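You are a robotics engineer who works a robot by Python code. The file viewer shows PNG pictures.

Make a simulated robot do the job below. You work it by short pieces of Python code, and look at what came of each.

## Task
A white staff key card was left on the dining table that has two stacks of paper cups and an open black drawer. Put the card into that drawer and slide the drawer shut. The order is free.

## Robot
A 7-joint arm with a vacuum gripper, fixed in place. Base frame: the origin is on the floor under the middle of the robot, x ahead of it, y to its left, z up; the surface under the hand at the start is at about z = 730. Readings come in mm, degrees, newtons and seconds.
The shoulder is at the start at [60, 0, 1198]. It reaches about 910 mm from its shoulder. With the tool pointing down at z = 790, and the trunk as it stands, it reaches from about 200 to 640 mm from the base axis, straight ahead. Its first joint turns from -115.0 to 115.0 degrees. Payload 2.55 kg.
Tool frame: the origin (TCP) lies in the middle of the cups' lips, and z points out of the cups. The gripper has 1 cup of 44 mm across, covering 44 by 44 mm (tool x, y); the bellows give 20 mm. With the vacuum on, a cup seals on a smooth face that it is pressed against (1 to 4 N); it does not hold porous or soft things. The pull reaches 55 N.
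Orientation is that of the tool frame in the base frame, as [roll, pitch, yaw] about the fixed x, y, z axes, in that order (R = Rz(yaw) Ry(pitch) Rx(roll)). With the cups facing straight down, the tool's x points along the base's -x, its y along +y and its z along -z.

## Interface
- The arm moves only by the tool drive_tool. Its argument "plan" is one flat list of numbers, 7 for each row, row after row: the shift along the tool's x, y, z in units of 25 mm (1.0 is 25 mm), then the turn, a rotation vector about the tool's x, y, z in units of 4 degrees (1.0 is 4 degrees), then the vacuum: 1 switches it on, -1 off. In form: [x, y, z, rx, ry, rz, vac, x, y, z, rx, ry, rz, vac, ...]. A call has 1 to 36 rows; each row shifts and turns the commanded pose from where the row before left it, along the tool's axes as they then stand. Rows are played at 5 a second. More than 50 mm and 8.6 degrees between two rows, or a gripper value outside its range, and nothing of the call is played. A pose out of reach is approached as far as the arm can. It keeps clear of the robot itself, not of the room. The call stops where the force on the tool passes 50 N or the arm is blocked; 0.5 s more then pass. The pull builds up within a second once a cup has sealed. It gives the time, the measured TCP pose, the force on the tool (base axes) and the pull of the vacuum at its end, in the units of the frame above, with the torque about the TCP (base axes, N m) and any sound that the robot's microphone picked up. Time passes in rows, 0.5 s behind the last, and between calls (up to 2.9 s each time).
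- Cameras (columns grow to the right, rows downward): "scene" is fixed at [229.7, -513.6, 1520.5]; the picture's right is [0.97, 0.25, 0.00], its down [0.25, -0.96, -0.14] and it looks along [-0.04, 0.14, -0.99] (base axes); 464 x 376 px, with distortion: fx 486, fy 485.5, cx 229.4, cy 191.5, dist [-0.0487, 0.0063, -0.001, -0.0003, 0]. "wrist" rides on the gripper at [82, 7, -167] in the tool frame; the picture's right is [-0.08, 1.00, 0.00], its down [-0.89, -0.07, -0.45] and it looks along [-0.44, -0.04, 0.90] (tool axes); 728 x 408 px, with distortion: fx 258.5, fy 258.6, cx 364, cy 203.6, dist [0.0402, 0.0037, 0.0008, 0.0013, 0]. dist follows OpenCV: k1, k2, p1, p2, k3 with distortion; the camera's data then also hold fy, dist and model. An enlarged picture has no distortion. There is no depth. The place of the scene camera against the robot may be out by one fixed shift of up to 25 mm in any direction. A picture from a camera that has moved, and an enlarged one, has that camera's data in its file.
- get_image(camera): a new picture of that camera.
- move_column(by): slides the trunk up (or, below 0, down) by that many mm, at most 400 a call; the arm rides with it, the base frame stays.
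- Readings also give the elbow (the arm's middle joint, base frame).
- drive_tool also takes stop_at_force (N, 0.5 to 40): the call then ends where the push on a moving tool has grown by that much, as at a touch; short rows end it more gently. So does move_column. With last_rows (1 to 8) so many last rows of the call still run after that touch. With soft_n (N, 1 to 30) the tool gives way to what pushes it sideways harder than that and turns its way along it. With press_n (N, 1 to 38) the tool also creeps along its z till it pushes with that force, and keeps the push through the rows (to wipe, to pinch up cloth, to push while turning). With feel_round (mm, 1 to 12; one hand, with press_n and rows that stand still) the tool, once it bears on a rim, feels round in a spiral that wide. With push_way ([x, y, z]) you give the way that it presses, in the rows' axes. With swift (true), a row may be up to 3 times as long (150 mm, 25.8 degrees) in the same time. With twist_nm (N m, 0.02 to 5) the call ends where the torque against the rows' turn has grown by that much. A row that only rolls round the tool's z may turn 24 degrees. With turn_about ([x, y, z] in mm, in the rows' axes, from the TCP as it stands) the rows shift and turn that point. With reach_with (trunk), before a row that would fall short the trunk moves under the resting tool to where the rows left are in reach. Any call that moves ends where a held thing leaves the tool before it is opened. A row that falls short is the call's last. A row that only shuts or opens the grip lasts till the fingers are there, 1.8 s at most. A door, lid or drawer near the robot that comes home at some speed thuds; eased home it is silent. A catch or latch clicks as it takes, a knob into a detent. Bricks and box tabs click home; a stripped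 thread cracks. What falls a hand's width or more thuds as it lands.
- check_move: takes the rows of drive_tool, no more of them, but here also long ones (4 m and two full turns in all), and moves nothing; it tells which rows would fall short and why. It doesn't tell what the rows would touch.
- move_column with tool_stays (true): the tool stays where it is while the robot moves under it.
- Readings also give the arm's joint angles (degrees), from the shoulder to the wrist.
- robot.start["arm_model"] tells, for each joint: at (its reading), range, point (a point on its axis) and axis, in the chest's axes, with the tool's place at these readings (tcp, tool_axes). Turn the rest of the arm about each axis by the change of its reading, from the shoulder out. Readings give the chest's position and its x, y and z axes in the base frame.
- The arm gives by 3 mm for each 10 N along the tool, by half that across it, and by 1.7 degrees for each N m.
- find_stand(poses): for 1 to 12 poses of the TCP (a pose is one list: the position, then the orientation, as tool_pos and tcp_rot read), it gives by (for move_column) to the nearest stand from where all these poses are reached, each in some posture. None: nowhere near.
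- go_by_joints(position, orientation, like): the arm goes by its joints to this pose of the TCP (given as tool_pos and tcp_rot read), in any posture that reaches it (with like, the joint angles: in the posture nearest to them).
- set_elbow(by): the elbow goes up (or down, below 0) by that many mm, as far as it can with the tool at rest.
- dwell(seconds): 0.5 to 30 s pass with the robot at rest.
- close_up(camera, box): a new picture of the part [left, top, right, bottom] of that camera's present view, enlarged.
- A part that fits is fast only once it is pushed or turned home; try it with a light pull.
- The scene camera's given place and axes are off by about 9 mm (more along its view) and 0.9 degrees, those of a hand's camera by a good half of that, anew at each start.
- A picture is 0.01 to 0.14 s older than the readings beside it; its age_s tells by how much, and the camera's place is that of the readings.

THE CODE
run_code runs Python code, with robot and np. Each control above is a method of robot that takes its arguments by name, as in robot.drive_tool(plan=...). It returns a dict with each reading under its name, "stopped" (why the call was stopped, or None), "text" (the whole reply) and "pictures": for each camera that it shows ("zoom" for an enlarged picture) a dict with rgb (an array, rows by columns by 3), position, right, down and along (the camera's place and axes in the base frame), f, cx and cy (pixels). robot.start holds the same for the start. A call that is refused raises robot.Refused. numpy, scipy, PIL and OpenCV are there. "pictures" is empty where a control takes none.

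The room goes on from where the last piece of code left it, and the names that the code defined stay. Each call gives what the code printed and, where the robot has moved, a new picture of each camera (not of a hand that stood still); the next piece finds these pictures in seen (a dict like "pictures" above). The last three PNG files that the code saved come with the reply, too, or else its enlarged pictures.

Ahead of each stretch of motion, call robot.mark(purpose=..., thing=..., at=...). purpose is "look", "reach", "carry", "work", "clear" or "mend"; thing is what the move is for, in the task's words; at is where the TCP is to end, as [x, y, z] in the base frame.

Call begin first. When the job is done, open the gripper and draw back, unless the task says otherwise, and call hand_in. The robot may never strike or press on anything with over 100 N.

Request:
begin()

```text
The code runs in /workdir/runs/start0.
t: 0.0
tool_pos: [294.6, -306.2, 948.2]
tcp_rot: [180.0, 0.1, 179.9]
contact_force: [0.8, -0.1, 1.1]
torque: [0.01, -0.02, 0.03]
pull: 0.0
joint angles: [52.5, 9.7, 32.6, 98.6, 0.0, 39.0, -52.4]
elbow: [160.8, -128.5, 1442.9]
trunk travel left (down, up): [-750.0, 240.0]
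chest position: [1.9, 0.3, 1198.1]
chest axes: [[1.0, -0.0004, -0.0001], [0.0004, 1.0, 0.0001], [0.0001, -0.0001, 1.0]]
at 0 s; pictures: scene, wrist
```

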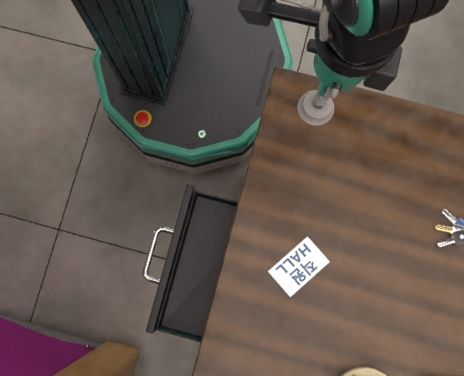

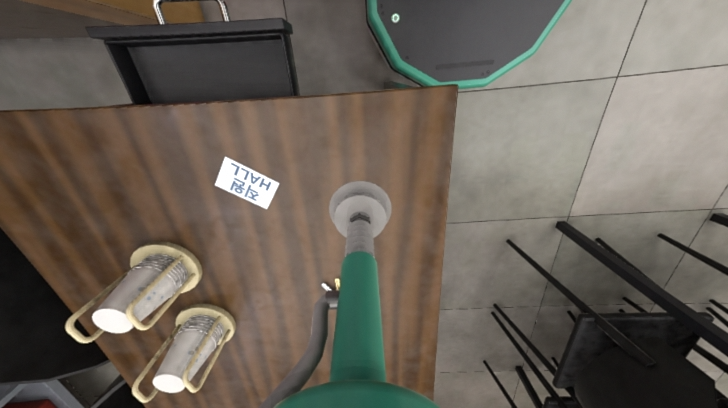

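```python
s=robot.start
print(s.keys())
for k,v in s.items():
    if k not in('pictures','text'): print(k,v)
for c,p in s['pictures'].items():
    print(c,{k:v for k,v in p.items() if k!='rgb'})
from PIL import Image
for c in ['scene','wrist']:
    im=Image.fromarray(s['pictures'][c]['rgb']); im=im.resize((im.width*2,im.height*2),Image.LANCZOS); im.save(f'{c}0.png')
```

```text
dict_keys(['stopped', 'text', 't', 'tool_pos', 'tcp_rot', 'contact_force', 'torque', 'pull', 'joint angles', 'elbow', 'trunk travel left (down, up)', 'chest position', 'chest axes', 'pictures', 'arm_model'])
stopped None
t 0.0
tool_pos [294.6, -306.2, 948.2]
tcp_rot [180.0, 0.1, 179.9]
contact_force [0.8, -0.1, 1.1]
torque [0.01, -0.02, 0.03]
pull 0.0
joint angles [52.5, 9.7, 32.6, 98.6, 0.0, 39.0, -52.4]
elbow [160.8, -128.5, 1442.9]
trunk travel left (down, up) [-750.0, 240.0]
chest position [1.9, 0.3, 1198.1]
chest axes [[1.0, -0.0004, -0.0001], [0.0004, 1.0, 0.0001], [0.0001, -0.0001, 1.0]]
arm_model {'at': [52.46, 9.71, 32.64, 98.63, 0.0, 39.02, -52.43], 'range': [[-112.0, 112.0], [-18.0, 155.0], [-26.0, 95.0], [2.0, 147.0], [-164.0, 164.0], [-115.0, 55.0], [-172.0, 172.0]], 'point': [[59.9, 0.1, -99.8], [59.8, 0.1, 0.2], [75.9, -20.9, 154.9], [156.4, -125.6, 246.7], [212.2, -198.2, 190.6], [294.7, -305.6, 23.6], [294.7, -305.6, -46.4]], 'axis': [[0.0001, -0.0001, -1.0], [0.7929, 0.6093, 0.0001], [0.7929, 0.6093, 0.0001], [0.7929, 0.6093, 0.0001], [0.3837, -0.4993, -0.7768], [0.7929, 0.6093, 0.0], [0.0001, -0.0001, -1.0]], 'slides': [False, False, False, False, False, False, False], 'tcp': [294.7, -305.6, -249.4], 'tool_axes': [[-1.0, 0.0004, -0.0001], [0.0004, 1.0, -0.0001], [0.0001, -0.0001, -1.0]]}
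scene {'position': array([ 229.7, -513.6, 1520.5]), 'right': array([0.9684, 0.2492, 0.    ]), 'down': array([ 0.2467, -0.9585, -0.1427]), 'along': array([-0.0356,  0.1382, -0.9898]), 'f': 486.0, 'cx': 229.4, 'cy': 191.5, 'fy': 485.5, 'dist': array([-0.0487,  0.0063, -0.001 , -0.0003,  0.    ]), 'model': 'radial', 'age_s': 0.036}
wrist {'position': array([ 214.5, -300.4, 1115.4]), 'right': array([7.960e-02, 9.968e-01, 7.000e-04]), 'down': array([ 0.8927, -0.0717,  0.445 ]), 'along': array([ 0.4435, -0.0347, -0.8955]), 'f': 258.5, 'cx': 364.0, 'cy': 203.6, 'fy': 258.6, 'dist': array([0.0402, 0.0037, 0.0008, 0.0013, 0.    ]), 'model': 'radial', 'age_s': 0.042}
at 0 s; pictures: scene0.png, wrist0.png
```

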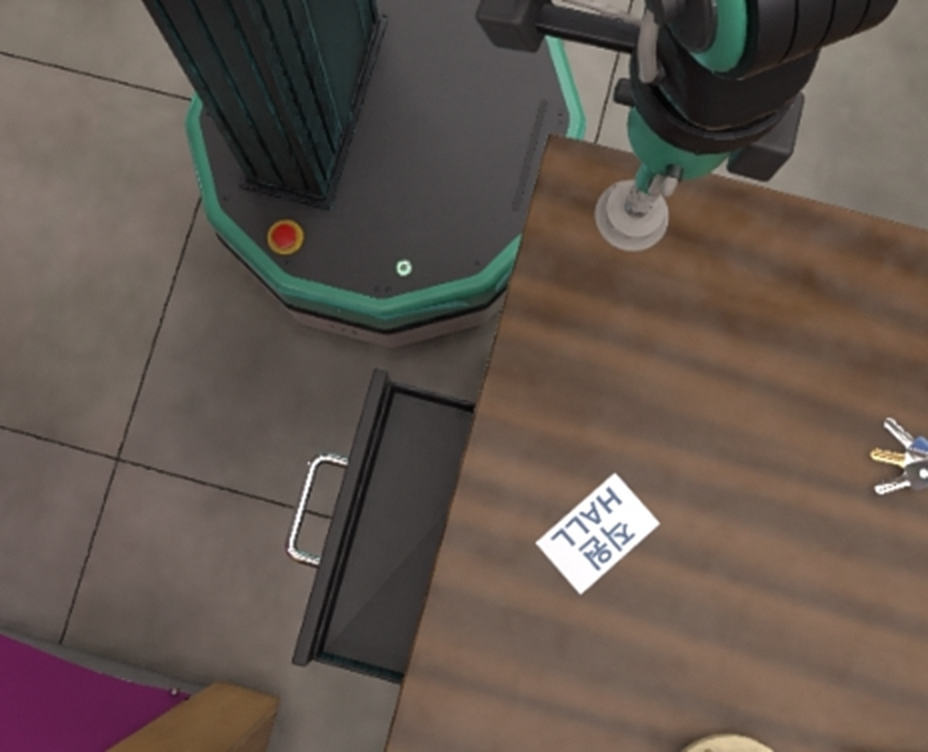

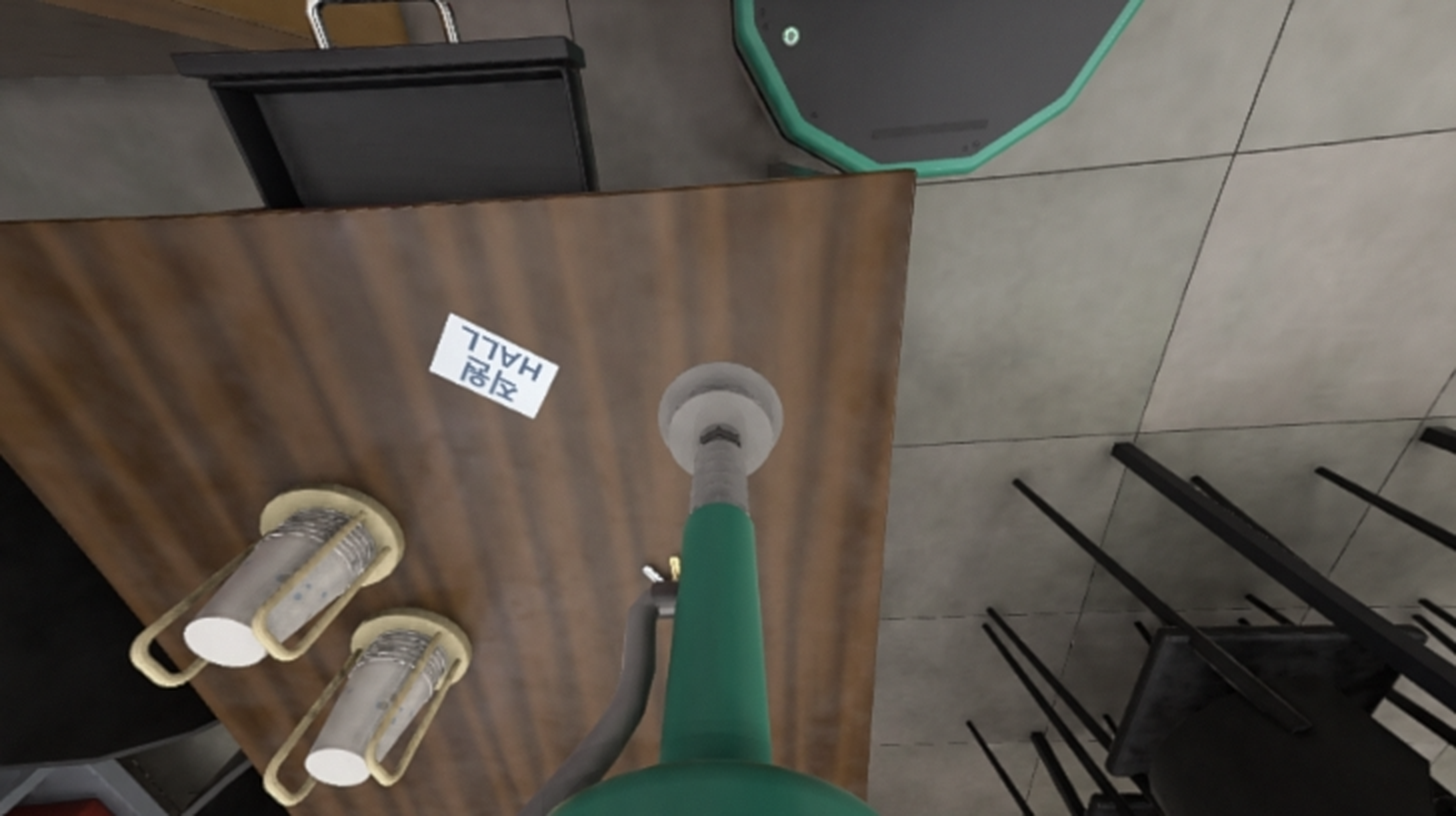

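```python
import cv2
Z={}
def zoom(name,cam,box):
    r=robot.close_up(camera=cam,box=box)
    p=r['pictures']['zoom']; Z[name]=p
    Image.fromarray(p['rgb']).save(name+'.png')
    print(name,p['rgb'].shape,{k:v for k,v in p.items() if k!='rgb'})
    return p
zoom('sd','scene',[120,170,270,350]);zoom('wd','wrist',[70,0,330,130]);zoom('sc','scene',[255,225,345,305])
```

```text
sd (380, 464, 3) {'position': array([ 229.7, -513.6, 1520.5]), 'right': array([0.9684, 0.2492, 0.    ]), 'down': array([ 0.2467, -0.9585, -0.1427]), 'along': array([-0.0356,  0.1382, -0.9898]), 'f': 1017.7, 'cx': 304.6, 'cy': 45.1, 'age_s': 0.036}
wd (409, 728, 3) {'position': array([ 214.5, -300.4, 1115.4]), 'right': array([7.960e-02, 9.968e-01, 7.000e-04]), 'down': array([ 0.8927, -0.0717,  0.445 ]), 'along': array([ 0.4435, -0.0347, -0.8955]), 'f': 763.8, 'cx': 826.6, 'cy': 592.7, 'age_s': 0.042}
sc (380, 464, 3) {'position': array([ 229.7, -513.6, 1520.5]), 'right': array([0.9684, 0.2492, 0.    ]), 'down': array([ 0.2467, -0.9585, -0.1427]), 'along': array([-0.0356,  0.1382, -0.9898]), 'f': 2288.2, 'cx': -102.2, 'cy': -158.2, 'age_s': 0.036}
at 0 s; pictures: sd.png, wd.png, sc.png
```

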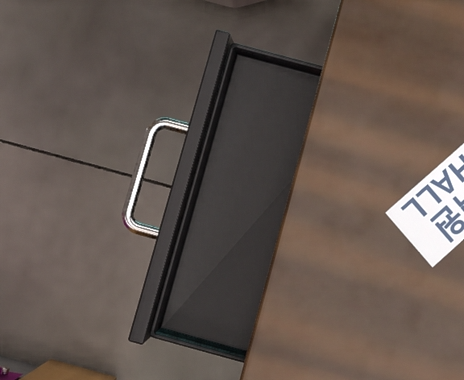

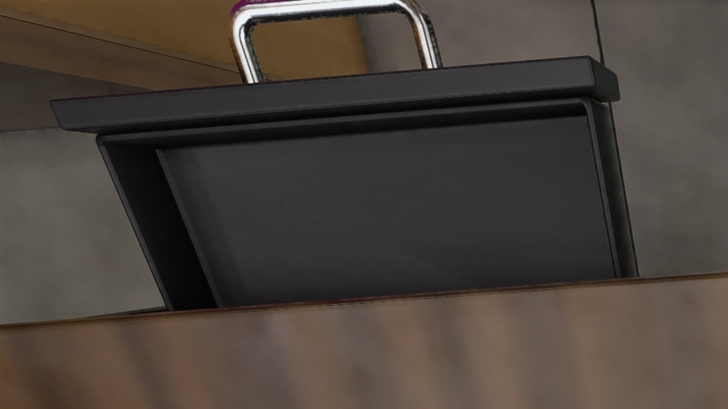

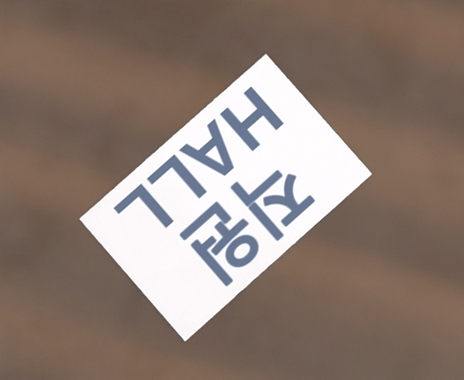

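```python
def ray(p,u,v):
    if 'dist' in p and p.get('dist') is not None:
        K=np.array([[p['f'],0,p['cx']],[0,p.get('fy',p['f']),p['cy']],[0,0,1]])
        x,y=cv2.undistortPoints(np.array([[[u,v]]],float),K,np.array(p['dist'],float))[0,0]
    else: x,y=(u-p['cx'])/p['f'],(v-p['cy'])/p['f']
    d=x*np.array(p['right'])+y*np.array(p['down'])+np.array(p['along'])
    return np.array(p['position'],float),d/np.linalg.norm(d)
def onz(p,u,v,z):
    o,d=ray(p,u,v); return o+d*(z-o[2])/d[2]
def tri(*rs):
    A=np.zeros((3,3));b=np.zeros(3)
    for o,d in rs:
        M=np.eye(3)-np.outer(d,d);A+=M;b+=M@o
    x=np.linalg.solve(A,b)
    return x,[round(float(np.linalg.norm(np.cross(x-o,d))),1) for o,d in rs]
def proj(p,X):
    v=np.array(X,float)-p['position']; x,y,z=v@p['right'],v@p['down'],v@p['along']
    if 'dist' in p:
        K=np.array([[p['f'],0,p['cx']],[0,p.get('fy',p['f']),p['cy']],[0,0,1]])
        return cv2.projectPoints(np.array([[x,y,z]]),np.zeros(3),np.zeros(3),K,np.array(p['dist'],float))[0][0,0]
    return np.array([p['cx']+p['f']*x/z,p['cy']+p['f']*y/z])
np.set_printoptions(precision=1,suppress=True)
S0=s['pictures']['scene'];W0=s['pictures']['wrist']
zoom('wc','wrist',[195,140,300,220])
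zoom('sd1','scene',[170,175,250,235]);zoom('sd2','scene',[135,290,215,350])
for uv in [(266,54),(372,174),(185,341),(79,218)]: print(onz(Z['sc'],*uv,730))
```

```text
wc (409, 728, 3) {'position': array([ 214.5, -300.4, 1115.4]), 'right': array([0.1, 1. , 0. ]), 'down': array([ 0.9, -0.1,  0.4]), 'along': array([ 0.4, -0. , -0.9]), 'f': 1324.3, 'cx': 953.9, 'cy': 324.7, 'age_s': 0.042}
sd1 (380, 464, 3) {'position': array([ 229.7, -513.6, 1520.5]), 'right': array([1. , 0.2, 0. ]), 'down': array([ 0.2, -1. , -0.1]), 'along': array([-0. ,  0.1, -1. ]), 'f': 2815.7, 'cx': 344.3, 'cy': 111.7, 'age_s': 0.036}
sd2 (380, 464, 3) {'position': array([ 229.7, -513.6, 1520.5]), 'right': array([1. , 0.2, 0. ]), 'down': array([ 0.2, -1. , -0.1]), 'along': array([-0. ,  0.1, -1. ]), 'f': 2795.3, 'cx': 547.0, 'cy': -554.2, 'age_s': 0.036}
[ 342.5 -443.1  730. ]
[ 386.9 -473.9  730. ]
[ 337.9 -544.3  730. ]
[ 293.4 -513.3  730. ]
at 0 s; pictures: wc.png, sd1.png, sd2.png
```

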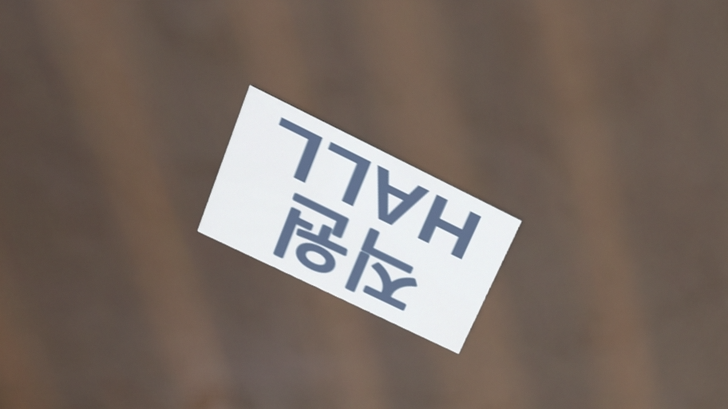

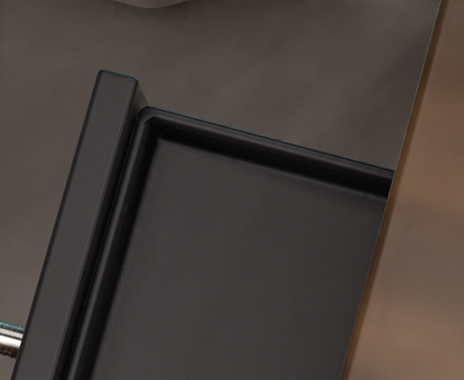

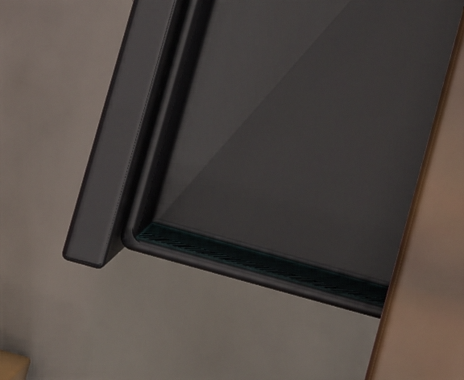

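```python
np.set_printoptions(precision=2,suppress=True)
cs=[(266,54),(372,174),(185,341),(79,218)]
cw=[(522,220),(459.5,354),(197,231),(249.5,85)]
P=[onz(Z['wc'],*uv,730) for uv in cw]
for i in range(4):
    print(P[i],np.linalg.norm(P[i]-P[(i+1)%4]),tri(ray(Z['sc'],*cs[i]),ray(Z['wc'],*cw[i])))
print(np.mean(P,0))
# table edge
for uv in [(274.5,68),(193.5,375)]: print('scene edge',onz(S0,*uv,730))
for uv in [(457.5,85),(0,111.5),(300,96)]: print('wrist edge',onz(W0,*uv,730))
print('tcp in scene',proj(S0,s['tool_pos']),'wrist',proj(W0,s['tool_pos']))
zoom('wd1','wrist',[240,0,330,60]);zoom('wd2','wrist',[70,0,180,70]);zoom('scup','scene',[280,70,350,135])
```

```text
[ 358.14 -447.01  730.  ] 54.64708206404185 (array([ 345.33, -442.08,  748.89]), [6.1, 6.1])
[ 403.1  -478.08  730.  ] 86.8493460931033 (array([ 388.49, -471.94,  748.39]), [5.9, 5.9])
[ 353.65 -549.47  730.  ] 54.43466869016462 (array([ 341.97, -541.52,  745.  ]), [6.4, 6.4])
[ 309.06 -518.25  730.  ] 86.51030264452844 (array([ 298.76, -511.43,  744.89]), [6.8, 6.8])
[ 355.99 -498.2   730.  ]
scene edge [ 222.76 -177.04  730.  ]
scene edge [ 219.38 -699.57  730.  ]
wrist edge [ 238.34 -176.37  730.  ]
wrist edge [ 230.88 -784.74  730.  ]
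wrist edge [ 234.26 -389.73  730.  ]
tcp in scene [323.01 108.9 ] wrist [364.67 200.14]
wd1 (409, 728, 3) {'position': array([ 214.5, -300.4, 1115.4]), 'right': array([0.08, 1.  , 0.  ]), 'down': array([ 0.89, -0.07,  0.45]), 'along': array([ 0.44, -0.03, -0.9 ]), 'f': 1824.3, 'cx': 911.4, 'cy': 1403.0, 'age_s': 0.042}
wd2 (409, 728, 3) {'position': array([ 214.5, -300.4, 1115.4]), 'right': array([0.08, 1.  , 0.  ]), 'down': array([ 0.89, -0.07,  0.45]), 'along': array([ 0.44, -0.03, -0.9 ]), 'f': 1530.2, 'cx': 1709.7, 'cy': 1156.4, 'age_s': 0.042}
scup (380, 464, 3) {'position': array([ 229.7, -513.6, 1520.5]), 'right': array([0.97, 0.25, 0.  ]), 'down': array([ 0.25, -0.96, -0.14]), 'along': array([-0.04,  0.14, -0.99]), 'f': 2814.9, 'cx': -266.0, 'cy': 707.8, 'age_s': 0.036}
at 0 s; pictures: wd1.png, wd2.png, scup.png
```

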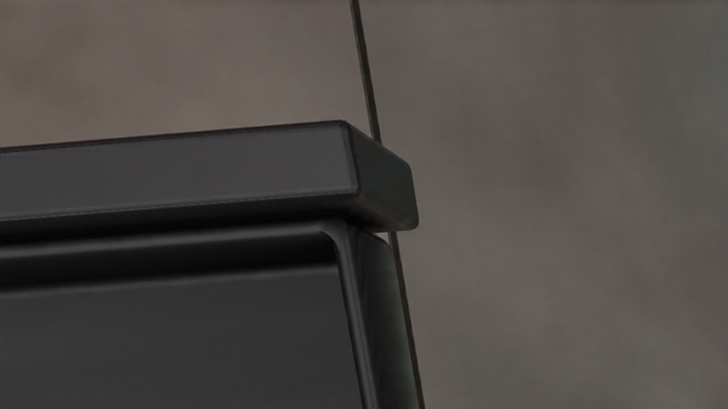

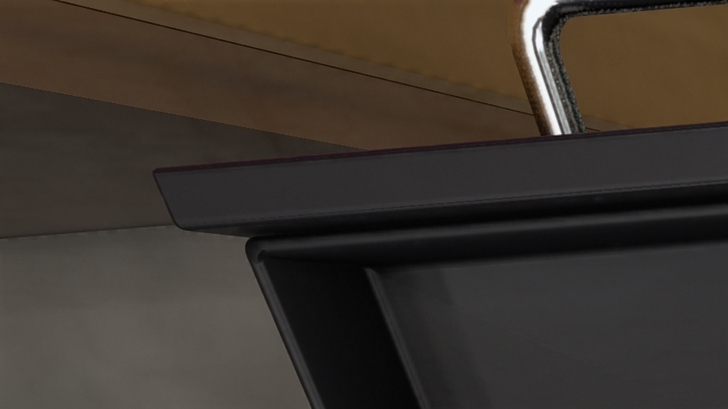

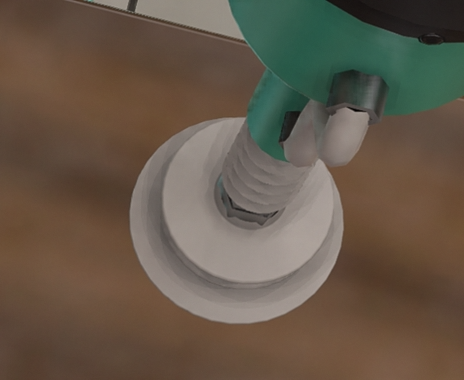

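```python
zoom('wcup','wrist',[300,170,420,260]);zoom('sh','scene',[130,215,200,295]);zoom('wh','wrist',[130,0,250,50])
```

```text
wcup (409, 728, 3) {'position': array([ 214.5, -300.4, 1115.4]), 'right': array([0.08, 1.  , 0.  ]), 'down': array([ 0.89, -0.07,  0.45]), 'along': array([ 0.44, -0.03, -0.9 ]), 'f': 1176.4, 'cx': 382.1, 'cy': 152.5, 'age_s': 0.042}
sh (380, 464, 3) {'position': array([ 229.7, -513.6, 1520.5]), 'right': array([0.97, 0.25, 0.  ]), 'down': array([ 0.25, -0.96, -0.14]), 'along': array([-0.04,  0.14, -0.99]), 'f': 2292.9, 'cx': 536.6, 'cy': -111.0, 'age_s': 0.036}
wh (409, 728, 3) {'position': array([ 214.5, -300.4, 1115.4]), 'right': array([0.08, 1.  , 0.  ]), 'down': array([ 0.89, -0.07,  0.45]), 'along': array([ 0.44, -0.03, -0.9 ]), 'f': 1657.3, 'cx': 1438.8, 'cy': 1286.1, 'age_s': 0.042}
at 0 s; pictures: wcup.png, sh.png, wh.png
```

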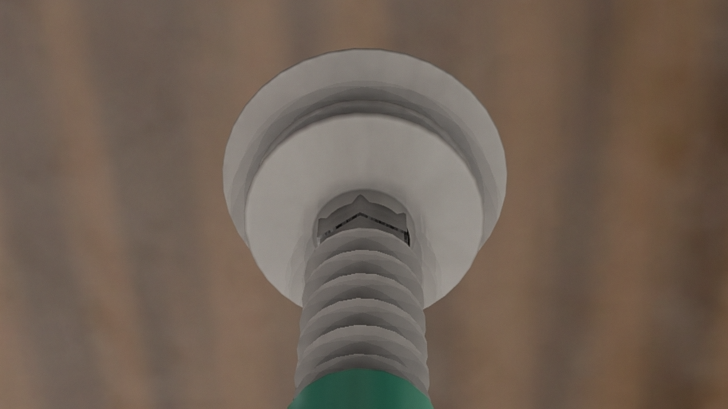

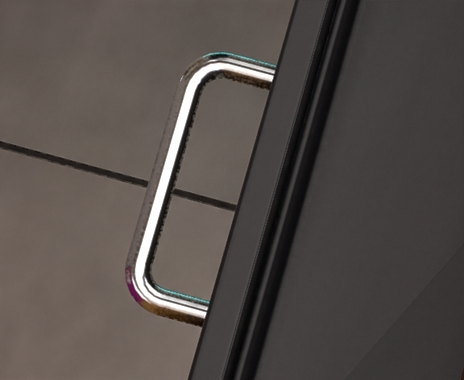

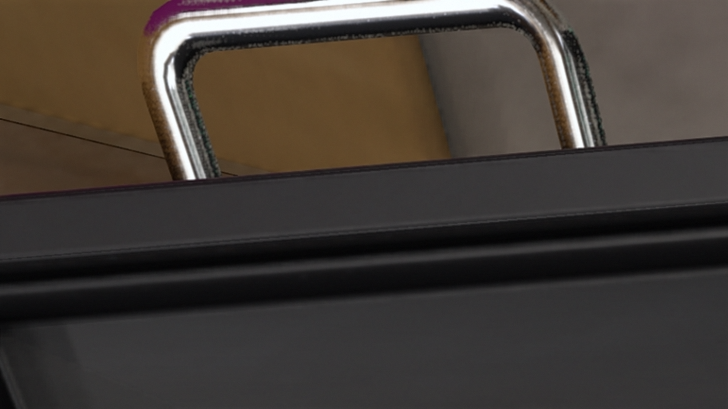

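```python
from scipy.spatial.transform import Rotation as Ro
from scipy.optimize import least_squares
def Rt(rot): return Ro.from_euler('xyz',rot,degrees=True).as_matrix()
def corr(p,dp,dr,Rtool=None):
    # dp, dr in base axes for scene; tool axes for wrist
    if Rtool is not None: dp=Rtool@dp; dr=Rtool@dr
    q=dict(p); R=Ro.from_rotvec(np.radians(dr)).as_matrix()
    q['position']=np.array(p['position'])+dp
    for k in('right','down','along'): q[k]=R@np.array(p[k])
    return q
R0=Rt(s['tcp_rot']);T0=np.array(s['tool_pos'])
lipw=[(223,175),(507,175),(362,48),(260,90),(470,93),(243,245),(490,238)]
lips=[(130,215),(343.5,225),(238,324),(160,145),(160,294),(315,294)]
def lipres(p,uvs):
    out=[]
    for uv in uvs:
        o,d=ray(p,*uv); n=R0[:,2]; X=o+d*((T0-o)@n)/(d@n)
        out.append(np.linalg.norm(X-T0)-22)
    return np.array(out)
print(lipres(Z['wcup'],lipw),lipres(Z['scup'],lips))
# points: name -> [(pic,u,v)]
pts={
 'fl_out':[('sd1',100,70),('wd1',345,120)],
 'fl_in':[('sd1',137,79),('wd1',359,191)],
 'fr_out':[('sd2',62,259),('wd2',152,170)],
 'fr_in':[('sd2',102,268),('wd2',180,229)],
 'floorR':[('sd2',153,222),('wd2',380,272)],
 'wallR':[('sd2',127,246),('wd2',248,242)],
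 'wallL':[('sd1',146,108),('wd1',338,222)],
 'tcorner':[('S0',274.5,68),('W0',457.5,85)],
 'light':[('S0',202,133.7),('W0',395.5,18)],
}
Z['S0']=S0;Z['W0']=W0
isw=lambda n:n[0] in'wW'
names=list(pts)
def cardc(c):
    a=np.radians(c[3]);u=np.array([np.cos(a),np.sin(a),0]);v=np.array([-np.sin(a),np.cos(a),0])
    return [np.array(c[:3])+su*42.8*u+sv*27*v for su,sv in[(1,1),(1,-1),(-1,-1),(-1,1)]]
def cam(n,x):
    return corr(Z[n],x[0:3],x[3:6],R0) if isw(n) else corr(Z[n],x[6:9],x[9:12])
def res(x):
    r=[x[0:3]/3,x[3:6]/0.35,x[6:9]/12,x[9:12]/0.55]
    r.append(lipres(cam('wcup',x),lipw)/0.4);r.append(lipres(cam('scup',x),lips)/0.6)
    cc=cardc(x[12:16])
    for i in range(4):
        r.append((proj(cam('sc',x),cc[i])-cs[i])/1.5);r.append((proj(cam('wc',x),cc[i])-cw[i])/1.5)
    r.append([(x[14]-731)/4])
    for j,n in enumerate(names):
        X=x[16+3*j:19+3*j]
        for pic,u,v in pts[n]:
            r.append((proj(cam(pic,x),X)-(u,v))/(0.7 if pic in('S0','W0') else 4))
    r.append([(x[16+3*names.index('tcorner')+2]-x[14]+1)/1])
    return np.concatenate(r)
x0=np.r_[np.zeros(12),350,-497,731,55,np.concatenate([tri(*[ray(Z[p],u,v) for p,u,v in pts[n]])[0] for n in names])]
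f=least_squares(res,x0);X=f.x
print(f.cost,X[:12],'card',X[12:16])
for j,n in enumerate(names): print(n,X[16+3*j:19+3*j])
print(res(X))
```

```text
[ 4.82 -1.31 -6.62 -1.05 -6.85  8.67  3.3 ] [ 9.24 -8.2   0.76  8.44  7.01 -5.8 ]
9.122526641949431 [ 4.17  3.14  5.97 -0.12  0.17 -0.05  8.77  2.38 -3.93  0.01 -0.03 -0.06] card [ 349.09 -491.41  728.39   55.21]
fl_out [ 135.15 -400.46  681.39]
fl_in [ 146.68 -400.29  681.  ]
fr_out [ 132.1  -660.24  679.72]
fr_in [ 144.13 -659.79  679.79]
floorR [ 150.52 -651.1   632.53]
wallR [ 147.1  -653.73  669.22]
wallL [ 150.6  -407.26  674.27]
tcorner [ 232.62 -173.99  727.33]
light [  83.2  -200.02  248.04]
[ 1.39  1.05  1.99 -0.35  0.48 -0.15  0.73  0.2  -0.33  0.02 -0.06 -0.11
 -0.39  0.11  0.69 -0.09 -0.29  0.84  0.41  0.17  0.94  0.05  1.29  0.73
  0.75 -0.3  -0.28  0.38  0.35 -0.09 -0.16 -0.19  0.48 -0.06  0.26  0.06
  0.24 -0.08  0.48  0.16 -0.66 -0.65  0.22  0.09  0.01 -0.13  0.3   0.12
  0.01 -0.18  0.23  0.08  0.   -0.17  0.3   0.1  -0.   -0.22  0.48  0.15
 -0.02 -0.38 -0.72 -0.24  0.01  0.54  0.1   0.04  0.   -0.06  0.37 -0.75
 -0.6  -0.18 -0.21 -0.1  -0.02  0.18 -0.06]
at 0 s; pictures: none, as the robot has not moved
```

```python
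C=lambda n:cam(n,X)
print('handle',tri(ray(C('sh'),205,66),ray(C('wh'),537,12)),tri(ray(C('sh'),140,292),ray(C('wh'),172,30)))
print('handle roots',tri(ray(C('sh'),274,74),ray(C('wh'),583,147)))
# front plate bottom corner: vertical under fl_in
o,d=ray(C('wd1'),418,228); fl=X[19:22]; t=(fl[1]-o[1])/d[1]; print('front bottom',o+t*d)
o,d=ray(C('wd1'),410,165); t=(fl[1]-o[1])/d[1]; print('front bottom',o+t*d)
for uv in [(193.5,375),(237,202),(202,340)]: print('edge',onz(C('S0'),*uv,728))
for uv in [(0,111.5),(300,96),(130,104)]: print('edge w',onz(C('W0'),*uv,728))
print('stack bases',onz(C('W0'),166,270,735),onz(C('W0'),205,325,735))
for z in (450,650,800): print('chair corner',z,onz(C('S0'),138,350,z),onz(C('S0'),108,342,z),onz(C('S0'),0,318,z))
print('fitting',tri(ray(C('scup'),292,128),ray(C('W0'),332,299))[0]-T0)
def eul(R): return Ro.from_matrix(R).as_euler('xyz',degrees=True).tolist()
def Rdown(yaw,tilt=0): return Ro.from_euler('y',-tilt,degrees=True).as_matrix()@Rt([180,0,yaw])
print(Rdown(180,45)[:,2])
for tilt in (0,30,45,60,75,90):
    poses=[[349,-492,720]+eul(Rdown(146)),[190,-530,625]+eul(Rdown(180)),[190,-530,790]+eul(Rdown(180)),[90,-437,645]+eul(Rdown(180,tilt)),[270,-437,645]+eul(Rdown(180,tilt))]
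    print(tilt,robot.find_stand(poses=poses)['text'])
```

```text
handle (array([ 104.72, -486.8 ,  657.65]), [0.1, 0.1]) (array([ 100.97, -573.47,  648.88]), [1.4, 1.4])
handle roots (array([ 130.5 , -483.31,  660.08]), [0.2, 0.2])
front bottom [ 147.39 -400.29  632.94]
front bottom [ 135.37 -400.29  630.32]
edge [ 228.44 -696.61  728.  ]
edge [ 227.03 -414.7   728.  ]
edge [ 227.67 -641.35  728.  ]
edge w [ 225.85 -774.39  728.  ]
edge w [ 228.85 -384.75  728.  ]
edge w [ 224.42 -611.83  728.  ]
stack bases [ 498.01 -675.4   735.  ] [ 642.63 -655.18  735.  ]
chair corner 450 [  97.03 -741.75  450.  ] [  30.29 -742.05  450.  ] [-211.45 -754.17  450.  ]
chair corner 650 [ 123.55 -698.52  650.  ] [  69.33 -698.77  650.  ] [-127.08 -708.62  650.  ]
chair corner 800 [ 143.45 -666.1   800.  ] [  98.61 -666.31  800.  ] [ -63.81 -674.45  800.  ]
fitting [ -2.37 -10.35  82.17]
[ 0.71  0.   -0.71]
0 by: -100.0
30 by: -100.0
45 by: -100.0
60 by: None
75 by: None
solution.py:74: UserWarning: Gimbal lock detected. Setting third angle to zero since it is not possible to uniquely determine all angles.
90 by: None
at 0 s; pictures: scene, wrist
```

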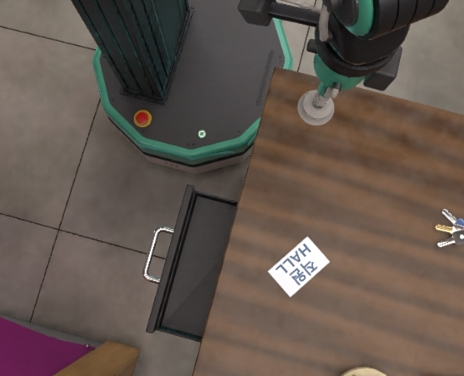

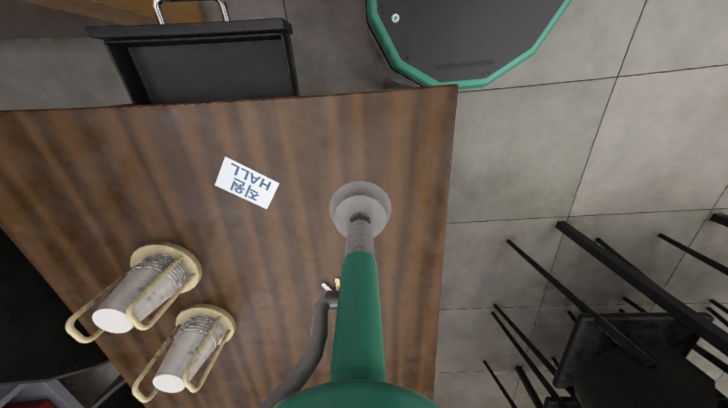

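```python
def rows_between(poses,p0,R0_,vac):
    out=[];p=np.array(p0,float);R=R0_
    for i,(q,Q) in enumerate(poses):
        q=np.array(q,float)
        d=R.T@(q-p)/25; r=np.degrees(Ro.from_matrix(R.T@Q).as_rotvec())/4
        out+=list(map(float,d))+list(map(float,r))+[vac[i] if hasattr(vac,'__len__') else vac]
        p,R=q,Q
    return out
for drop in (100,130,160):
    dz=np.array([0,0,drop])
    way=[([349,-492,790],Rdown(146)),([349,-492,715],Rdown(146)),([349,-492,775],Rdown(146)),([190,-530,775],Rdown(180)),([190,-530,620],Rdown(180)),([190,-530,730],Rdown(180)),([80,-437,720],Rdown(180,40)),([90,-437,640],Rdown(180,45)),([280,-437,640],Rdown(180,45)),([150,-437,700],Rdown(180,45))]
    r=robot.check_move(plan=rows_between([(np.array(p)+dz,R) for p,R in way],T0,R0,-1))
    print(drop,r['text'])
```

```text
100 every row is in reach
130 would fall short: row 1, 8 (row 1: joint 6 at its end (1 is at the shoulder); short by 9.0 mm and 2.0 degrees; another posture of the arm reaches the last pose; with reach_with the robot looks for a place from which the rows are in reach)
160 would fall short: row 1, 2, 3, 4, 8 (row 1: joint 6 at its end (1 is at the shoulder); short by 26.0 mm and 4.0 degrees; another posture of the arm reaches the last pose; with reach_with the robot looks for a place from which the rows are in reach)
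at 0 s; pictures: scene, wrist
```

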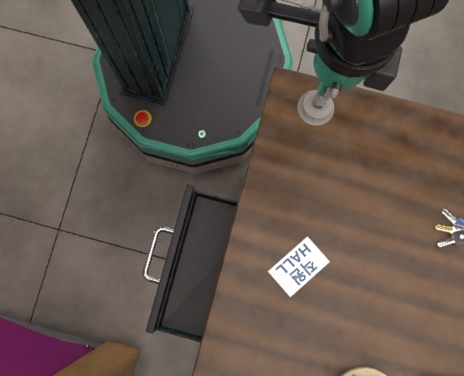

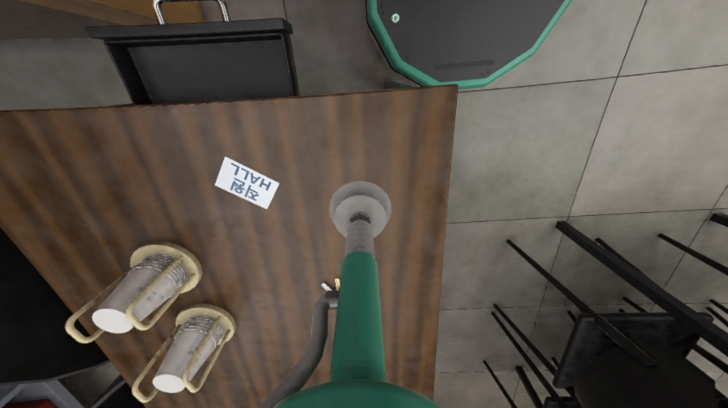

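```python
from scipy.spatial.transform import Slerp
from scipy.interpolate import PchipInterpolator
last={}
def show(r):
    global last; last=r
    print(r['text'])
def cur(): return np.array(last['tool_pos'],float),Rt(last['tcp_rot'])
def path(way,step=30,turn=6,ease=True):
    p0,Rr=cur(); ps=[p0]+[np.array(w[0],float) for w in way]; Rs=[Rr]+[w[1] for w in way]
    seg=[max(np.linalg.norm(ps[i+1]-ps[i])/step,np.degrees(Ro.from_matrix(Rs[i].T@Rs[i+1]).magnitude())/turn,1e-3) for i in range(len(way))]
    t=np.r_[0,np.cumsum(seg)]
    fp=PchipInterpolator(t,np.array(ps)); sl=Slerp(t,Ro.from_matrix(Rs))
    n=int(np.ceil(t[-1]))+(2 if ease else 0)
    w=np.ones(n)
    if ease: w[0]=w[-1]=0.35; w[1]=min(w[1],0.8); w[-2]=min(w[-2],0.8)
    ts=np.clip(np.cumsum(w)/w.sum()*t[-1],0,t[-1])
    return [(fp(x),sl(x).as_matrix()) for x in ts]
def plan(way,vac,**k):
    return rows_between(path(way,**k),*cur(),vac)
robot.mark(purpose='reach',thing='white staff key card',at=[349,-492,770])
show(robot.move_column(by=-100))
pl=plan([([349,-492,770],Rdown(146))],-1)
print(robot.check_move(plan=pl)['text'])
show(robot.drive_tool(plan=pl))
```

```text
t: 1.8
tool_pos: [294.9, -305.3, 848.9]
tcp_rot: [180.0, 0.1, 179.9]
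contact_force: [-0.5, -0.3, -0.2]
torque: [0.0, 0.02, -0.01]
pull: 0.0
joint angles: [52.5, 9.5, 32.9, 98.4, 0.0, 39.1, -52.4]
elbow: [153.8, -127.1, 1344.2]
trunk travel left (down, up): [-650.0, 340.0]
chest position: [0.3, -0.1, 1098.3]
chest axes: [[1.0, 0.0, -0.0001], [0.0, 1.0, 0.0], [0.0001, 0.0, 1.0]]
every row is in reach
t: 4.6
tool_pos: [347.7, -493.7, 770.9]
tcp_rot: [179.9, -0.3, 146.1]
contact_force: [0.3, 0.5, 0.6]
torque: [-0.01, -0.01, 0.02]
pull: 0.2
joint angles: [59.7, 56.3, 17.5, 50.8, -0.1, 55.6, -25.7]
elbow: [204.6, -251.7, 1194.6]
joints allow a turn about the tool's z of: [190.0, -140.0]
trunk travel left (down, up): [-650.0, 340.0]
chest position: [0.3, -0.5, 1098.8]
chest axes: [[1.0, 0.0, -0.0005], [0.0, 1.0, 0.001], [0.0005, -0.001, 1.0]]
at 5 s; pictures: scene, wrist
```

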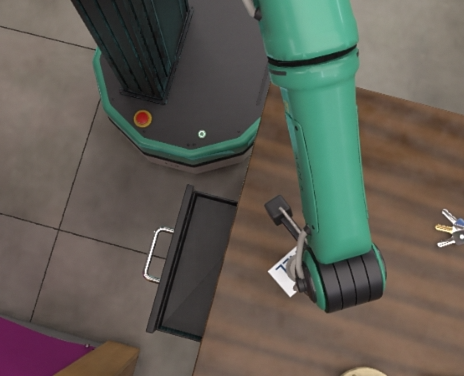

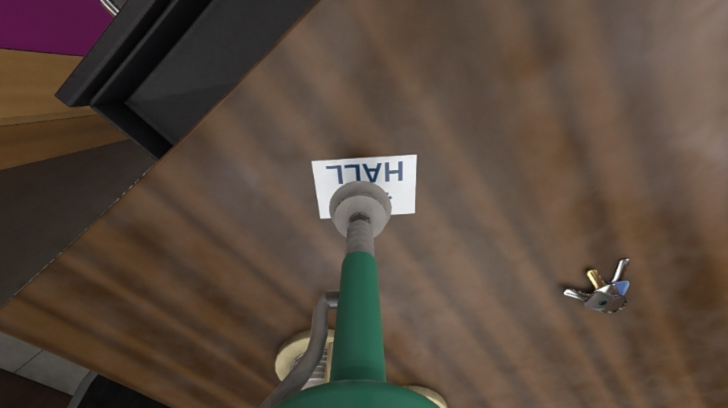

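```python
R1=Rt(last['tcp_rot']);T1=np.array(last['tool_pos']);Z['W1']=seen['wrist']
zoom('w1c','wrist',[295,140,435,230]);zoom('w1d','wrist',[40,40,220,180])
```

```text
w1c (409, 728, 3) {'position': array([ 285.4, -443.9,  937.5]), 'right': array([0.62, 0.78, 0.  ]), 'down': array([ 0.7 , -0.56,  0.44]), 'along': array([ 0.35, -0.27, -0.9 ]), 'f': 1175.4, 'cx': 359.8, 'cy': 288.5, 'age_s': 0.037}
w1d (409, 728, 3) {'position': array([ 285.4, -443.9,  937.5]), 'right': array([0.62, 0.78, 0.  ]), 'down': array([ 0.7 , -0.56,  0.44]), 'along': array([ 0.35, -0.27, -0.9 ]), 'f': 771.3, 'cx': 1029.9, 'cy': 475.7, 'age_s': 0.037}
at 5 s; pictures: w1c.png, w1d.png
```

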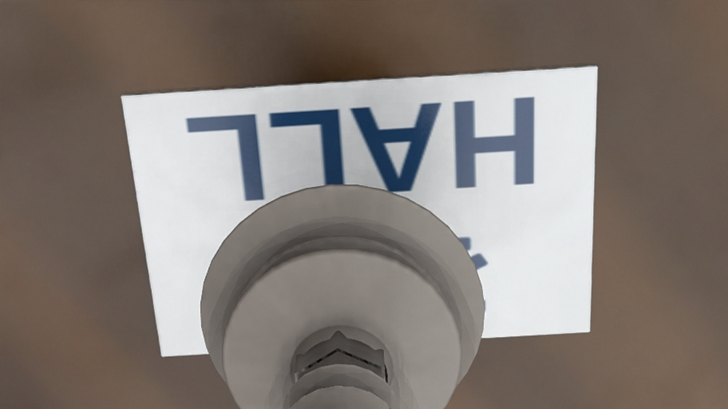

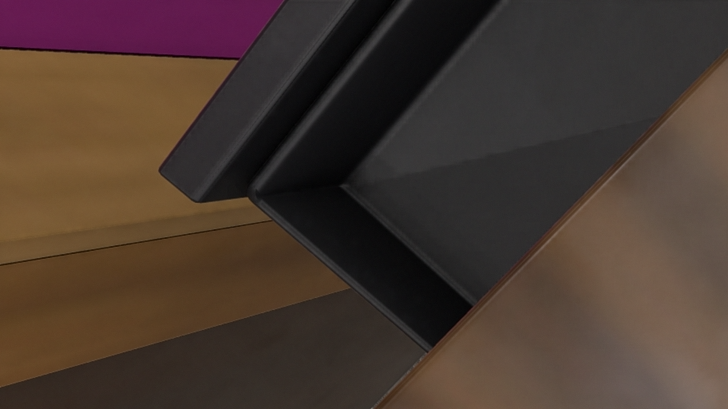

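```python
RT={'w1c':R1,'w1d':R1,'W1':R1}
def cam(n,x):
    return corr(Z[n],x[0:3],x[3:6],RT.get(n,R0)) if isw(n) else corr(Z[n],x[6:9],x[9:12])
pts['fr_out'].append(('w1d',158,171));pts['fr_in'].append(('w1d',198,203));pts['floorR'].append(('w1d',343,185));pts['wallR'].append(('w1d',250,194))
cw1=[(598,66),(590,332),(161,356),(121,95.5)]
def res2(x):
    cc=cardc(x[12:16])
    return np.r_[res(x),np.concatenate([(proj(cam('w1c',x),cc[i])-cw1[i])/2.5 for i in range(4)])]
f=least_squares(res2,X);X=f.x
print(f.cost,X[:12],'card',X[12:16])
for j,n in enumerate(names): print(n,X[16+3*j:19+3*j])
print(res2(X))
P=[onz(C('w1c'),*uv,X[14]) for uv in cw1];print(np.mean(P,0),[np.linalg.norm(P[i]-P[i-1]) for i in range(4)])
for uv in [(728,52),(374,408),(560,225)]: print('edge',onz(C('w1d'),*uv,X[14]-1))
```

```text
13.902574299859557 [ 4.9   1.73  6.31 -0.39 -0.08 -0.49  7.31  0.04 -4.59  0.2  -0.33  0.33] card [ 351.83 -490.37  726.85   55.52]
fl_out [ 136.97 -400.6   679.71]
fl_in [ 148.52 -400.36  679.33]
fr_out [ 135.79 -660.72  676.72]
fr_in [ 147.85 -660.24  676.77]
floorR [ 154.42 -650.34  632.12]
wallR [ 150.79 -654.28  665.75]
wallL [ 152.52 -407.28  672.54]
tcorner [ 232.76 -172.87  725.78]
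light [  85.03 -197.92  242.82]
[ 1.63  0.58  2.1  -1.11 -0.22 -1.4   0.61  0.   -0.38  0.36 -0.59  0.6
 -0.36  0.06  0.72 -0.   -0.39  0.86  0.49  0.09  1.14  0.07  1.22  0.71
  0.85 -0.1   0.06  0.52  0.45 -0.21  0.11 -0.14  0.15  0.05  0.15  0.2
  0.25  0.3   0.41  0.47 -0.3  -1.04  0.12  0.05  0.01 -0.07  0.21  0.08
  0.   -0.12  0.25  0.05  0.06 -0.25 -0.05  0.14  0.33  0.11  0.06 -0.28
 -0.06  0.08  0.45 -0.37 -0.97 -0.63  1.21  0.07 -0.71 -0.15  0.28  0.51
 -0.29  0.16  0.01  0.    0.   -0.    0.28 -0.81 -0.62 -0.11 -0.45 -0.22
 -0.05  0.39 -0.07  0.14 -0.46  0.24  0.13 -0.42  0.44 -0.85 -0.36]
[ 351.9  -490.3   726.85] [np.float64(85.20422769569835), np.float64(53.71595354192906), np.float64(85.24961853535862), np.float64(53.57725355148518)]
edge [ 232.65 -488.16  725.85]
edge [ 231.48 -633.05  725.85]
edge [ 232.77 -550.84  725.85]
at 5 s; pictures: none, as the robot has not moved
```

```python
robot.mark(purpose='reach',thing='white staff key card',at=[351.3,-490.4,727])
Rg=Rdown(145.8)
poses=[([350,-491.7,760],Rg),([351.3,-490.4,748],Rg)]+[([351.3,-490.4,z],Rg) for z in np.arange(743,714,-4.0)]
vac=[-1,-1]+[1]*(len(poses)-2)
show(robot.drive_tool(plan=rows_between(poses,*cur(),vac),stop_at_force=4))
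```

```text
t: 7.2
tool_pos: [352.3, -488.9, 732.7]
tcp_rot: [-179.9, -0.1, 145.7]
contact_force: [-1.1, 0.4, 0.1]
torque: [-0.02, 0.01, -0.01]
pull: 14.7
joint angles: [59.0, 60.9, 18.1, 48.8, -0.2, 52.3, -24.4]
elbow: [213.2, -253.7, 1167.9]
joints allow a turn about the tool's z of: [190.0, -140.0]
trunk travel left (down, up): [-650.0, 340.0]
chest position: [-0.7, -0.4, 1098.8]
chest axes: [[1.0, 0.0, 0.0001], [0.0, 1.0, 0.0001], [-0.0001, -0.0001, 1.0]]
stopped in row 8: the force on the tool changed by as much as was asked; the commanded pose now lies on the row's line, as far along as the tool got
at 7 s; pictures: scene, wrist
```

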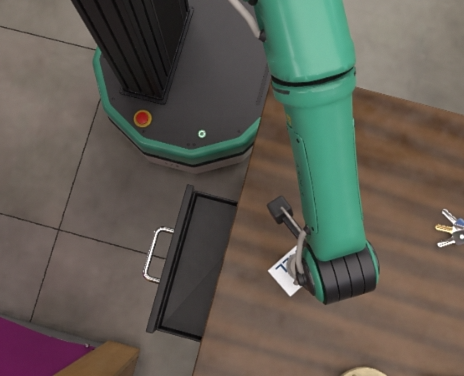

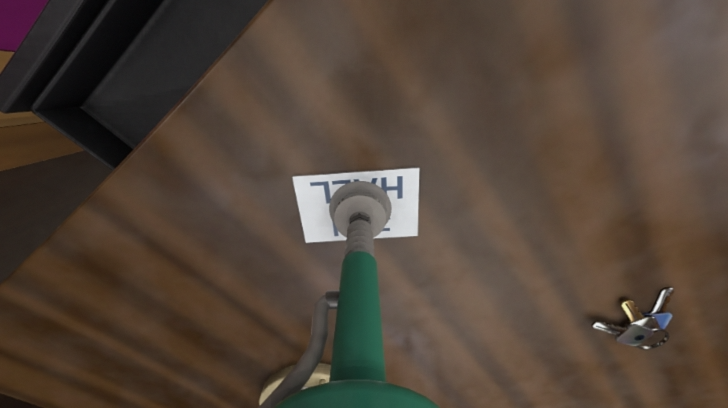

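```python
R2,T2=cur()[1],cur()[0];Z['W2']=seen['wrist']
zoom('w2c','wrist',[280,155,435,255]);zoom('w2d','wrist',[0,0,280,180])
RT.update(w2c=R2,w2d=R2,W2=R2)
```

```text
w2c (409, 728, 3) {'position': array([ 288.6, -437.8,  897.4]), 'right': array([ 0.63,  0.78, -0.  ]), 'down': array([ 0.7 , -0.56,  0.44]), 'along': array([ 0.34, -0.28, -0.9 ]), 'f': 1059.0, 'cx': 390.7, 'cy': 198.7, 'age_s': 0.033}
w2d (409, 728, 3) {'position': array([ 288.6, -437.8,  897.4]), 'right': array([ 0.63,  0.78, -0.  ]), 'down': array([ 0.7 , -0.56,  0.44]), 'along': array([ 0.34, -0.28, -0.9 ]), 'f': 600.3, 'cx': 829.7, 'cy': 460.2, 'age_s': 0.033}
at 7 s; pictures: w2c.png, w2d.png
```

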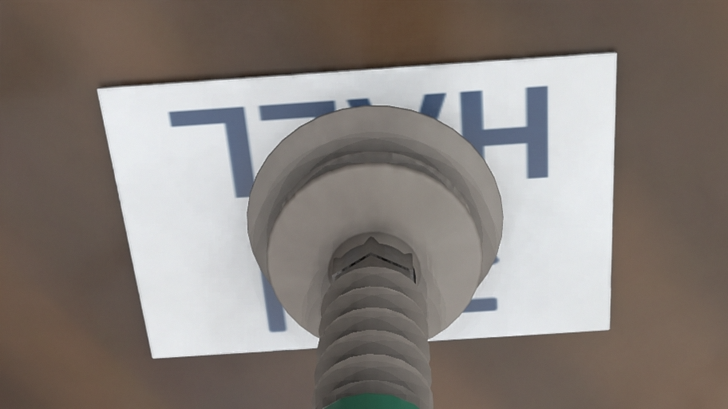

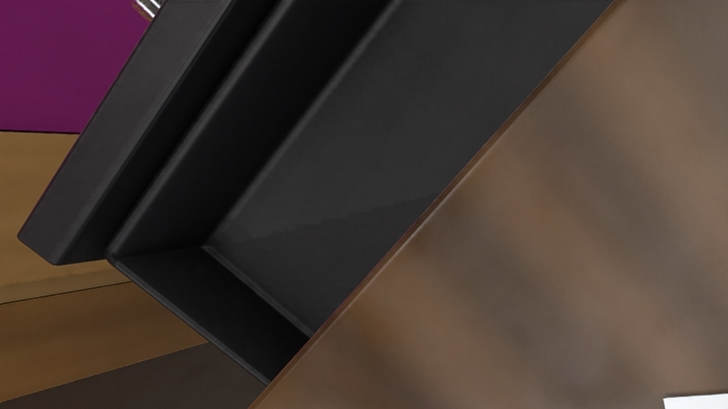

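```python
pts['fr_out'].append(('w2d',17,237));pts['fr_in'].append(('w2d',52,265));pts['floorR'].append(('w2d',204,246));pts['wallR'].append(('w2d',105,256))
cw2=[(617,52.5),(610,329),(152.5,358),(97,89)]
def lipres(p,uvs,dz=0,rad=22):
    out=[];Tc=T0+dz*R0[:,2]
    for uv in uvs:
        o,d=ray(p,*uv); n=R0[:,2]; Xx=o+d*((Tc-o)@n)/(d@n)
        out.append(np.linalg.norm(Xx-Tc)-rad)
    return np.array(out)
def res3(x):
    r=[x[0:3]/3,x[3:6]/0.35,x[6:9]/12,x[9:12]/0.55,[x[-2]/2,(x[-1]-22)/0.7]]
    r.append(lipres(cam('wcup',x),lipw,x[-2],x[-1])/0.4);r.append(lipres(cam('scup',x),lips,x[-2],x[-1])/0.8)
    cc=cardc(x[12:16])
    for i in range(4):
        r.append((proj(cam('sc',x),cc[i])-cs[i])/1.5);r.append((proj(cam('wc',x),cc[i])-cw[i])/2);r.append((proj(cam('w1c',x),cc[i])-cw1[i])/3)
    r.append([(x[14]-731.8)/1])
    for j,n in enumerate(names):
        Xx=x[16+3*j:19+3*j]
        for pic,u,v in pts[n]:
            r.append((proj(cam(pic,x),Xx)-(u,v))/(0.7 if pic in('S0','W0') else 4))
    r.append([(x[16+3*names.index('tcorner')+2]-x[14]+1)/1])
    return np.concatenate(r)
f=least_squares(res3,np.r_[X[:16+3*len(names)],0,22]);X=f.x
print(f.cost,X[:12],'card',X[12:16],X[-2:])
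for j,n in enumerate(names): print(n,X[16+3*j:19+3*j])
g=least_squares(lambda c:np.concatenate([proj(C('w2c'),cardc(c)[i])-cw2[i] for i in range(4)]),X[12:16])
print('card now',g.x,g.fun,'in tool',R2.T@(g.x[:3]-T2))
zt=X[14]-1
for uv in [(728,52),(374,408),(560,225)]: print('edge',onz(C('w1d'),*uv,zt))
for uv in [(617,0),(250,408),(440,200)]: print('edge',onz(C('w2d'),*uv,zt))
for uv in [(193.5,375),(237,202),(202,340)]: print('edge',onz(C('S0'),*uv,zt))
print('inner wall top',onz(C('w2d'),285,0,671),onz(C('w2d'),122,255,671),'floor line',onz(C('w2d'),398,0,635))
```

```text
19.016807037023167 [ 5.53  1.58  2.13 -0.41 -0.   -0.61  8.22 -4.31 -1.9   0.57 -0.22  0.33] card [ 350.93 -489.7   731.41   55.56] [-2.52 22.32]
fl_out [ 136.54 -400.06  687.01]
fl_in [ 148.01 -399.8   686.56]
fr_out [ 135.62 -658.86  682.93]
fr_in [ 147.69 -657.98  683.71]
floorR [ 154.26 -647.72  640.26]
wallR [ 150.56 -652.12  672.58]
wallL [ 151.99 -406.66  679.81]
tcorner [ 231.64 -172.61  730.36]
light [  87.19 -201.47  276.7 ]
card now [ 349.43 -489.07  730.01   55.69] [-0.6  -0.45 -0.02  0.93  0.59  0.33  0.11 -0.66] in tool [ 2.27 -1.75  2.7 ]
edge [ 232.07 -487.75  730.41]
edge [ 231.23 -632.24  730.41]
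edge [ 232.33 -550.28  730.41]
edge [ 230.42 -449.81  730.41]
edge [ 229.94 -605.99  730.41]
edge [ 230.67 -515.07  730.41]
edge [ 231.65 -695.16  730.41]
edge [ 228.3  -413.71  730.41]
edge [ 230.51 -640.15  730.41]
inner wall top [ 148.59 -534.12  671.  ] [ 151.78 -648.09  671.  ] floor line [ 151.25 -519.35  635.  ]
at 7 s; pictures: none, as the robot has not moved
```

```python
robot.mark(purpose='carry',thing='white staff key card',at=[193,-528,745])
pl=plan([([348,-490,757],Rdown(147)),([275,-510,768],Rdown(164)),([200,-527,760],Rdown(179)),([193,-528,745],Rdown(179.8))],1,step=25,turn=5)
print(len(pl)//7,robot.check_move(plan=pl)['text'])
show(robot.drive_tool(plan=pl))
```

```text
11 every row is in reach
t: 10.5
tool_pos: [193.7, -528.0, 743.4]
tcp_rot: [-179.8, 0.0, 179.6]
contact_force: [0.8, -0.3, 0.4]
torque: [-0.01, -0.02, -0.01]
pull: 15.4
joint angles: [75.7, 52.3, 22.4, 57.4, -0.1, 47.7, -75.2]
elbow: [130.9, -273.5, 1199.8]
joints allow a turn about the tool's z of: [240.0, -90.0]
trunk travel left (down, up): [-650.0, 340.0]
chest position: [-1.1, -0.5, 1098.8]
chest axes: [[1.0, 0.0, 0.0005], [0.0, 1.0, 0.0001], [-0.0005, -0.0001, 1.0]]
at 11 s; pictures: scene, wrist
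```

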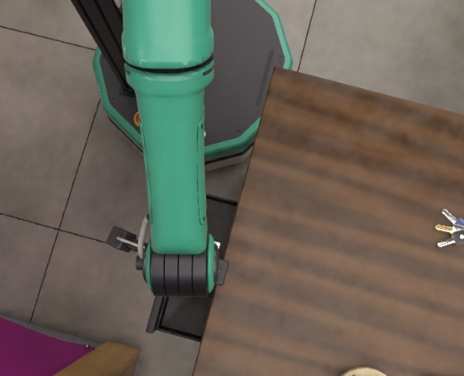

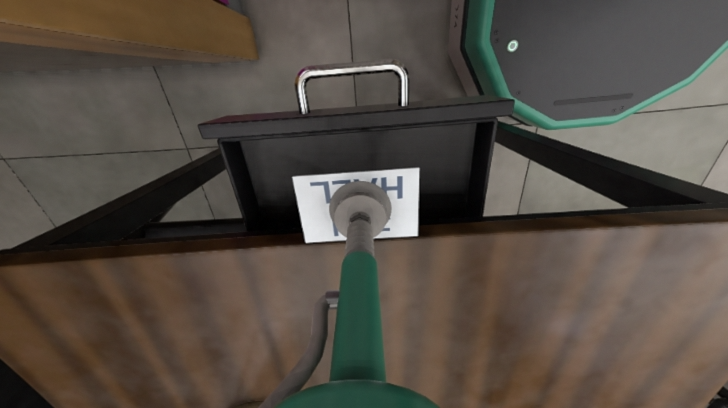

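```python
T3,R3=cur();Z['W3']=seen['wrist']
zoom('w3l','wrist',[170,100,370,290]);zoom('w3r','wrist',[380,80,580,260]);zoom('w3m','wrist',[270,50,450,290])
RT.update(w3l=R3,w3r=R3,w3m=R3,W3=R3)
for n in ['w3l','w3r','w3m']:
    im=Z[n]['rgb'].astype(float)/255; Image.fromarray((im**0.55*255).astype(np.uint8)).resize((1456,818),Image.LANCZOS).save(n+'.png')
```

```text
w3l (409, 728, 3) {'position': array([ 113.4, -520.8,  909.7]), 'right': array([ 0.08,  1.  , -0.  ]), 'down': array([ 0.89, -0.07,  0.45]), 'along': array([ 0.44, -0.04, -0.9 ]), 'f': 559.4, 'cx': 563.1, 'cy': 222.8, 'age_s': 0.052}
w3r (409, 728, 3) {'position': array([ 113.4, -520.8,  909.7]), 'right': array([ 0.08,  1.  , -0.  ]), 'down': array([ 0.89, -0.07,  0.45]), 'along': array([ 0.44, -0.04, -0.9 ]), 'f': 590.8, 'cx': 106.6, 'cy': 280.0, 'age_s': 0.052}
w3m (409, 728, 3) {'position': array([ 113.4, -520.8,  909.7]), 'right': array([ 0.08,  1.  , -0.  ]), 'down': array([ 0.89, -0.07,  0.45]), 'along': array([ 0.44, -0.04, -0.9 ]), 'f': 444.8, 'cx': 370.8, 'cy': 260.8, 'age_s': 0.052}
at 11 s; pictures: w3l.png, w3r.png, w3m.png
```

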